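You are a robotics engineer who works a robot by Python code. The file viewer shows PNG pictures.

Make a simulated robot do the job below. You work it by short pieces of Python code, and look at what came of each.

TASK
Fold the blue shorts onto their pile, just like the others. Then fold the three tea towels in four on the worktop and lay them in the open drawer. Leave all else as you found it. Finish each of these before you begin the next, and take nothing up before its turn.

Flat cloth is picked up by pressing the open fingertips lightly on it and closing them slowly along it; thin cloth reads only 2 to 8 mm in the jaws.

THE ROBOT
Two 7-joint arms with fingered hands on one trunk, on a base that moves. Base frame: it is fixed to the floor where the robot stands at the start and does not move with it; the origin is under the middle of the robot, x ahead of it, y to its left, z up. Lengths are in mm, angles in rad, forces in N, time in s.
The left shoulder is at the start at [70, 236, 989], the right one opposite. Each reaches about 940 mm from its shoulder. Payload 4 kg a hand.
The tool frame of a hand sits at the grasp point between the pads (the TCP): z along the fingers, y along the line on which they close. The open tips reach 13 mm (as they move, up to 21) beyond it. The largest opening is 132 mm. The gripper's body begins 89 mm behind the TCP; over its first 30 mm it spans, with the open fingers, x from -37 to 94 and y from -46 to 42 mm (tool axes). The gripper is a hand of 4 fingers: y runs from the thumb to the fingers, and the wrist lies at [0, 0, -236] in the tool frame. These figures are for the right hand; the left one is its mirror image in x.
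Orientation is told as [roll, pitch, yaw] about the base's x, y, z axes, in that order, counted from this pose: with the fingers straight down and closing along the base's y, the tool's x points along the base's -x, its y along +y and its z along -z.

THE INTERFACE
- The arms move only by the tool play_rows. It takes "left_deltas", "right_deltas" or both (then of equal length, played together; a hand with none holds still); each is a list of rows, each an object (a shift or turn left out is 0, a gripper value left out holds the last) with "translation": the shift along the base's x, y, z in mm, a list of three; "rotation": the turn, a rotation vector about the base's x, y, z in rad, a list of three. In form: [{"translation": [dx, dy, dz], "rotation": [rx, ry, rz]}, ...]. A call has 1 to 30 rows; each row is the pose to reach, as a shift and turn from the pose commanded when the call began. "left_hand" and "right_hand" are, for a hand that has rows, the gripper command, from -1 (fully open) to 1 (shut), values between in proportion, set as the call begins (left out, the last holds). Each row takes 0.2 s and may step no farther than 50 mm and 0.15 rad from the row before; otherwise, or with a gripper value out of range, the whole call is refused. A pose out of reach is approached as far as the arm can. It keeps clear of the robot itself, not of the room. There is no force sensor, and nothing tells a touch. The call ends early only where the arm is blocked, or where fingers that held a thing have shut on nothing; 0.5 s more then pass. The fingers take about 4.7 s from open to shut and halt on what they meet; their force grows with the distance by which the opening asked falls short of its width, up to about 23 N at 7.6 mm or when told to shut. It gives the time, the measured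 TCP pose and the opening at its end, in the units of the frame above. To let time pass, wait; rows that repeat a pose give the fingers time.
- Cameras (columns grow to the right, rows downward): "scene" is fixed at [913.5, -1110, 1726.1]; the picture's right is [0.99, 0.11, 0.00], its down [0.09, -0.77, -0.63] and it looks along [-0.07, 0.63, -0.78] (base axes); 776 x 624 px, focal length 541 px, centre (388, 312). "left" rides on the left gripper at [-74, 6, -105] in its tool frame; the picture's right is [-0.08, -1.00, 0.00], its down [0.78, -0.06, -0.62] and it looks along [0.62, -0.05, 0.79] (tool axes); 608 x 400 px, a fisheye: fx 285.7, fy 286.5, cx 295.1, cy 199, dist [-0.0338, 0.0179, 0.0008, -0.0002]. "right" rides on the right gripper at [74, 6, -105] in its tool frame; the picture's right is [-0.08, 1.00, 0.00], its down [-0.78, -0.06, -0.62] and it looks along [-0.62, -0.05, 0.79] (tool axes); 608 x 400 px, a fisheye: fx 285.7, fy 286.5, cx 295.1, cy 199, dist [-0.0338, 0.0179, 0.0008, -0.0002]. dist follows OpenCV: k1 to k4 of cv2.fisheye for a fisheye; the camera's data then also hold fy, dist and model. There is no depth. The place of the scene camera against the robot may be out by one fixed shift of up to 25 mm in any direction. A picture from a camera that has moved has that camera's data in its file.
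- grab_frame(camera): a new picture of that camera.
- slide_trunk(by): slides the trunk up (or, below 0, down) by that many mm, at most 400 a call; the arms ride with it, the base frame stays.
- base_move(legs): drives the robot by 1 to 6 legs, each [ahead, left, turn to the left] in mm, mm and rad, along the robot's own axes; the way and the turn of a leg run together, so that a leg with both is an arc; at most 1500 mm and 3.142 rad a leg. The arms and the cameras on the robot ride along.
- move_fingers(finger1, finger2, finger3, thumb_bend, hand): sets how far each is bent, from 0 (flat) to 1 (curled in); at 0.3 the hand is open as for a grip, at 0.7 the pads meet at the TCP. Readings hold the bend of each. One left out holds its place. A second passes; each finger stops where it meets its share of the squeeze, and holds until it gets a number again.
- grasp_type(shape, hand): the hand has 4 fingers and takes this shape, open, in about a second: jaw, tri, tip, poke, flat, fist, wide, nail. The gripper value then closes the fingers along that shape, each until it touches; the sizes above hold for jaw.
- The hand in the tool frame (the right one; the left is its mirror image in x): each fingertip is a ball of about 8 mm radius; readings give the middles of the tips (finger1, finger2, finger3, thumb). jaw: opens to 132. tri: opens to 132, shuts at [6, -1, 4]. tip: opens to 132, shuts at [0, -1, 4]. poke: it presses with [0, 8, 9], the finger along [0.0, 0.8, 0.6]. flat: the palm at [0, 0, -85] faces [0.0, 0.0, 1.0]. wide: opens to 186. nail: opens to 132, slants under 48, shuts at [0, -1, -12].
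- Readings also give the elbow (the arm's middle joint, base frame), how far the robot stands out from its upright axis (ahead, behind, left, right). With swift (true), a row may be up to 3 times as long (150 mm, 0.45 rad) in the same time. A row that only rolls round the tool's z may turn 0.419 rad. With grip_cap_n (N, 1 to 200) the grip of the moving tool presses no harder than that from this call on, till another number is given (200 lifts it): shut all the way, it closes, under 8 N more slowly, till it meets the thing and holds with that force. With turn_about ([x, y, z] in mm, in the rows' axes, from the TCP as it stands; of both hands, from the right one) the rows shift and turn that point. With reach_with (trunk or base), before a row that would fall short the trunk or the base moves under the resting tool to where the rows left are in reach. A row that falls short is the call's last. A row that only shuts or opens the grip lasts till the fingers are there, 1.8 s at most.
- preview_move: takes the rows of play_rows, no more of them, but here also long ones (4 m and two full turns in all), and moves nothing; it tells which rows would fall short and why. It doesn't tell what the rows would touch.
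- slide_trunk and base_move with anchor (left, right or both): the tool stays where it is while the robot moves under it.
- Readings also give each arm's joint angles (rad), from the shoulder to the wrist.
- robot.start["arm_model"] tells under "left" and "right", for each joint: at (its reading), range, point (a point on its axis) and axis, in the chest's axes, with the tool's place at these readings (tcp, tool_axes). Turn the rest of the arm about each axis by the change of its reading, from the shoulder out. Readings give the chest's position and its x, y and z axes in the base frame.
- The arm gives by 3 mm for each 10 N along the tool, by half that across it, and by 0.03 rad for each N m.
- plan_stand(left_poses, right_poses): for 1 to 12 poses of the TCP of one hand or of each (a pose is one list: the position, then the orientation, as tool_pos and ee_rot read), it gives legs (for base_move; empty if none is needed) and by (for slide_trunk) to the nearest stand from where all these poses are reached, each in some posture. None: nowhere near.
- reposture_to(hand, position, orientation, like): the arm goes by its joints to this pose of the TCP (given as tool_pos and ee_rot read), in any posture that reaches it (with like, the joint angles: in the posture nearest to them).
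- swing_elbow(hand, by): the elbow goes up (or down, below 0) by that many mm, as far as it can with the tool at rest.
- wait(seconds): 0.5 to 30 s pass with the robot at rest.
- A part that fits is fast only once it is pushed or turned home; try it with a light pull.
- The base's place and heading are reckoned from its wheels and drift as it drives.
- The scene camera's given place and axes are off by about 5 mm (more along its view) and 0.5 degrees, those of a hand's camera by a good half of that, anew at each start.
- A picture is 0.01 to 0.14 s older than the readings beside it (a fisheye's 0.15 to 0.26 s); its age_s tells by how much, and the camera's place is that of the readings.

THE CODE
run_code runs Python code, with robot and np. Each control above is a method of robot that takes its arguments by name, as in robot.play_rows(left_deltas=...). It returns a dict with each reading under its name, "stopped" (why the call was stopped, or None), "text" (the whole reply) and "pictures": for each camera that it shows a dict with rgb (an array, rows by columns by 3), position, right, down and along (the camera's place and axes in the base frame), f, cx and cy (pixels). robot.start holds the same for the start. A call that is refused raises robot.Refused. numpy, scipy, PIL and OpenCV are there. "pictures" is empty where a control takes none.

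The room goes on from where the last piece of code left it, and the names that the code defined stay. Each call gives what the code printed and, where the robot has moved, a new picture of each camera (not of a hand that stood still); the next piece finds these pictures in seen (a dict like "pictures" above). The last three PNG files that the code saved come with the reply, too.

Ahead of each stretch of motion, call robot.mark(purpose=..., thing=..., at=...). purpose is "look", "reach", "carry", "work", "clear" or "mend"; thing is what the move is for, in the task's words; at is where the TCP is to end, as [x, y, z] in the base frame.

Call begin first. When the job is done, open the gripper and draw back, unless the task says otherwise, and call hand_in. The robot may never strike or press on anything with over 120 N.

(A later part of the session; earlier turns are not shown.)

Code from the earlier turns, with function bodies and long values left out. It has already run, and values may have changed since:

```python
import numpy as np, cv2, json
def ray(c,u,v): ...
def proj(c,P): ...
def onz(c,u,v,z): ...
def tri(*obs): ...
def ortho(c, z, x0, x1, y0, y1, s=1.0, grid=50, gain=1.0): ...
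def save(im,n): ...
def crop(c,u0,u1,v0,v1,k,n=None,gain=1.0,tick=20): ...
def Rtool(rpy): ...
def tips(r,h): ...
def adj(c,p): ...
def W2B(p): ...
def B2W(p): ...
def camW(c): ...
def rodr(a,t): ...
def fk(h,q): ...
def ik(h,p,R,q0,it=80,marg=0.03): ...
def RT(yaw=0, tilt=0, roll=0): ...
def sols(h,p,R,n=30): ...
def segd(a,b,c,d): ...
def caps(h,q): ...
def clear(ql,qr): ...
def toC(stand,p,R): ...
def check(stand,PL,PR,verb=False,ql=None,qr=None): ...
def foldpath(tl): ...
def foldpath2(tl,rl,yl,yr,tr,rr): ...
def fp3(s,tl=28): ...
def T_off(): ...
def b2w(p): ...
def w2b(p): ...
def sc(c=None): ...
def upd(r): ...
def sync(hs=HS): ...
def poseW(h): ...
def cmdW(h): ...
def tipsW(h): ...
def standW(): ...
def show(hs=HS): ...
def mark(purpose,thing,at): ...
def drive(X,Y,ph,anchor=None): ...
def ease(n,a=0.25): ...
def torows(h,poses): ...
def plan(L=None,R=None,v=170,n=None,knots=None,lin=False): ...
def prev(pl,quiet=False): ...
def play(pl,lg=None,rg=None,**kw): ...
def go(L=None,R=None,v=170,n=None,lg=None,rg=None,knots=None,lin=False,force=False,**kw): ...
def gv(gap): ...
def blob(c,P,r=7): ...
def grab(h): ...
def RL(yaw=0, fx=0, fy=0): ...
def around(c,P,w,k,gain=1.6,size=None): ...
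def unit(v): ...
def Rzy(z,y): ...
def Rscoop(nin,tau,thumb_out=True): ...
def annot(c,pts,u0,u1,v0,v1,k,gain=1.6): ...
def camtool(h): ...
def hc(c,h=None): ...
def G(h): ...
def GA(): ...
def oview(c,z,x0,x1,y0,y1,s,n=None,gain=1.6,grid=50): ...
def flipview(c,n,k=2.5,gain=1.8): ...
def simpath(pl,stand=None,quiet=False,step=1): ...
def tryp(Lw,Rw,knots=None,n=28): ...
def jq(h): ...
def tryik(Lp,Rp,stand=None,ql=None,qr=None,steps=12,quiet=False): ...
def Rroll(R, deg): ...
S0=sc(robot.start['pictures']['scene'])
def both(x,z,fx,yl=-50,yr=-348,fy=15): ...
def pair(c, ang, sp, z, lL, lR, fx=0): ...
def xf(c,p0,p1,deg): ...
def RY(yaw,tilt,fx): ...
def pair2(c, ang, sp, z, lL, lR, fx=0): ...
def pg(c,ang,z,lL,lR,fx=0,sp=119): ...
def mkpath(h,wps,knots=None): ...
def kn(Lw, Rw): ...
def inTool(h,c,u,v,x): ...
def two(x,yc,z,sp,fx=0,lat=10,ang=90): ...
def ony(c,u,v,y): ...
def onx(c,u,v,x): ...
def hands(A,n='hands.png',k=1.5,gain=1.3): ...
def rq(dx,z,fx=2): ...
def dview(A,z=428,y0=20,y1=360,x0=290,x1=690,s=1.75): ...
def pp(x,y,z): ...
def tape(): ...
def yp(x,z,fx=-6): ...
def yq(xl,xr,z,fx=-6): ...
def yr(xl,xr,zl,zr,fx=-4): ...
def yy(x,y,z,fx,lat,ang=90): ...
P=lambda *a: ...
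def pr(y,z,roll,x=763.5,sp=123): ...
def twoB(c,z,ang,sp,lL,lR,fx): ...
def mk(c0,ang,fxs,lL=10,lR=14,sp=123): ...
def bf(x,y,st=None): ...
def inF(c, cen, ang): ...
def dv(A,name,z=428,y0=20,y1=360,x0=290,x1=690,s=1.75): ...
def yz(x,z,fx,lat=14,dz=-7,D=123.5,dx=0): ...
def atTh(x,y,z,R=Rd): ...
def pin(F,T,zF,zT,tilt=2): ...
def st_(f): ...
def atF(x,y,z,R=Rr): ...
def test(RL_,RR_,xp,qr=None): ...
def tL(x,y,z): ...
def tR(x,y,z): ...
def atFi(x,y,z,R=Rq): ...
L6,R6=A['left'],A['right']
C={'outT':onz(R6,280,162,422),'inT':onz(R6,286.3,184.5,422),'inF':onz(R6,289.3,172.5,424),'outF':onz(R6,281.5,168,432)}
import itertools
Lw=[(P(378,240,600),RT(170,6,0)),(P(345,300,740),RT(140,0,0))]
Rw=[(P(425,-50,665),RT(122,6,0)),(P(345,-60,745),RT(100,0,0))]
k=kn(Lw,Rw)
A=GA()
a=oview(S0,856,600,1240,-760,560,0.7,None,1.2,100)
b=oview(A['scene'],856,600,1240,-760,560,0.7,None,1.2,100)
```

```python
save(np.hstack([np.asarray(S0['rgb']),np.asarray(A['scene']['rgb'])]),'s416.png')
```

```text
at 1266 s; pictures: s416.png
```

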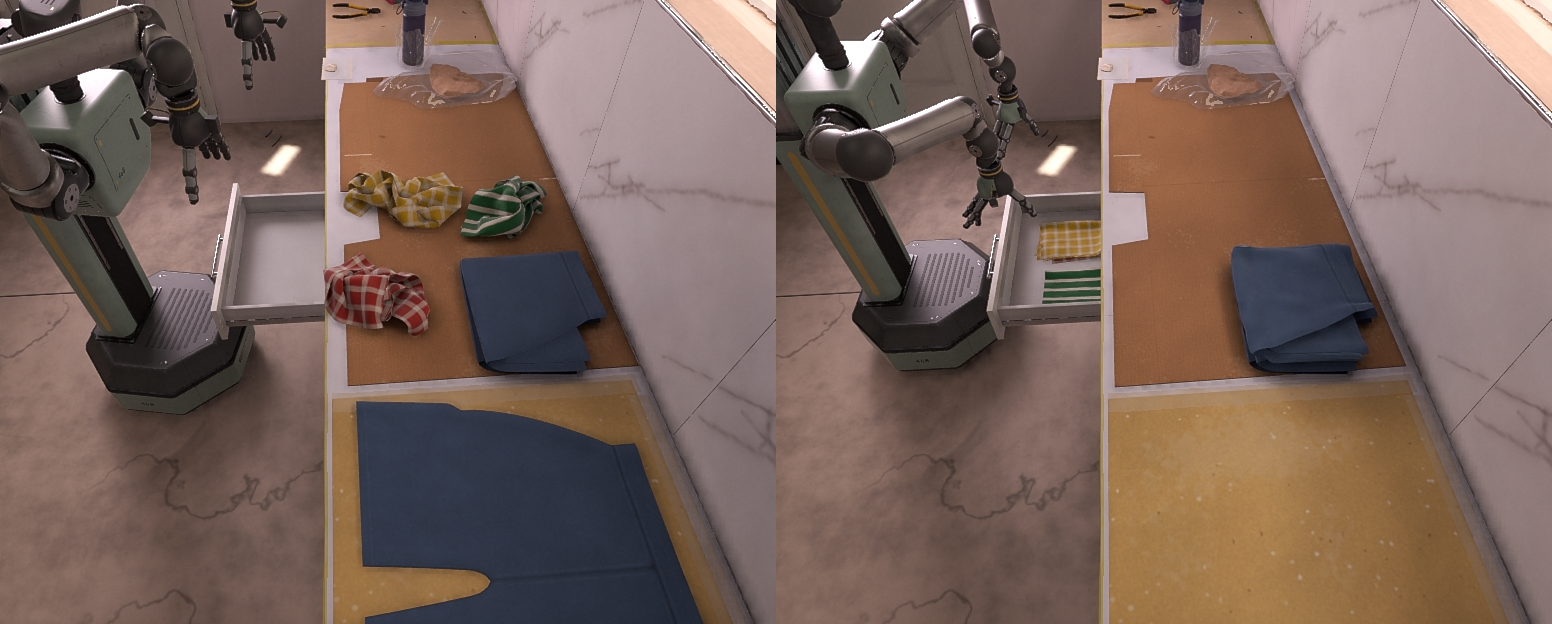

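Request:
hand_in()

```text
Handed in.
```

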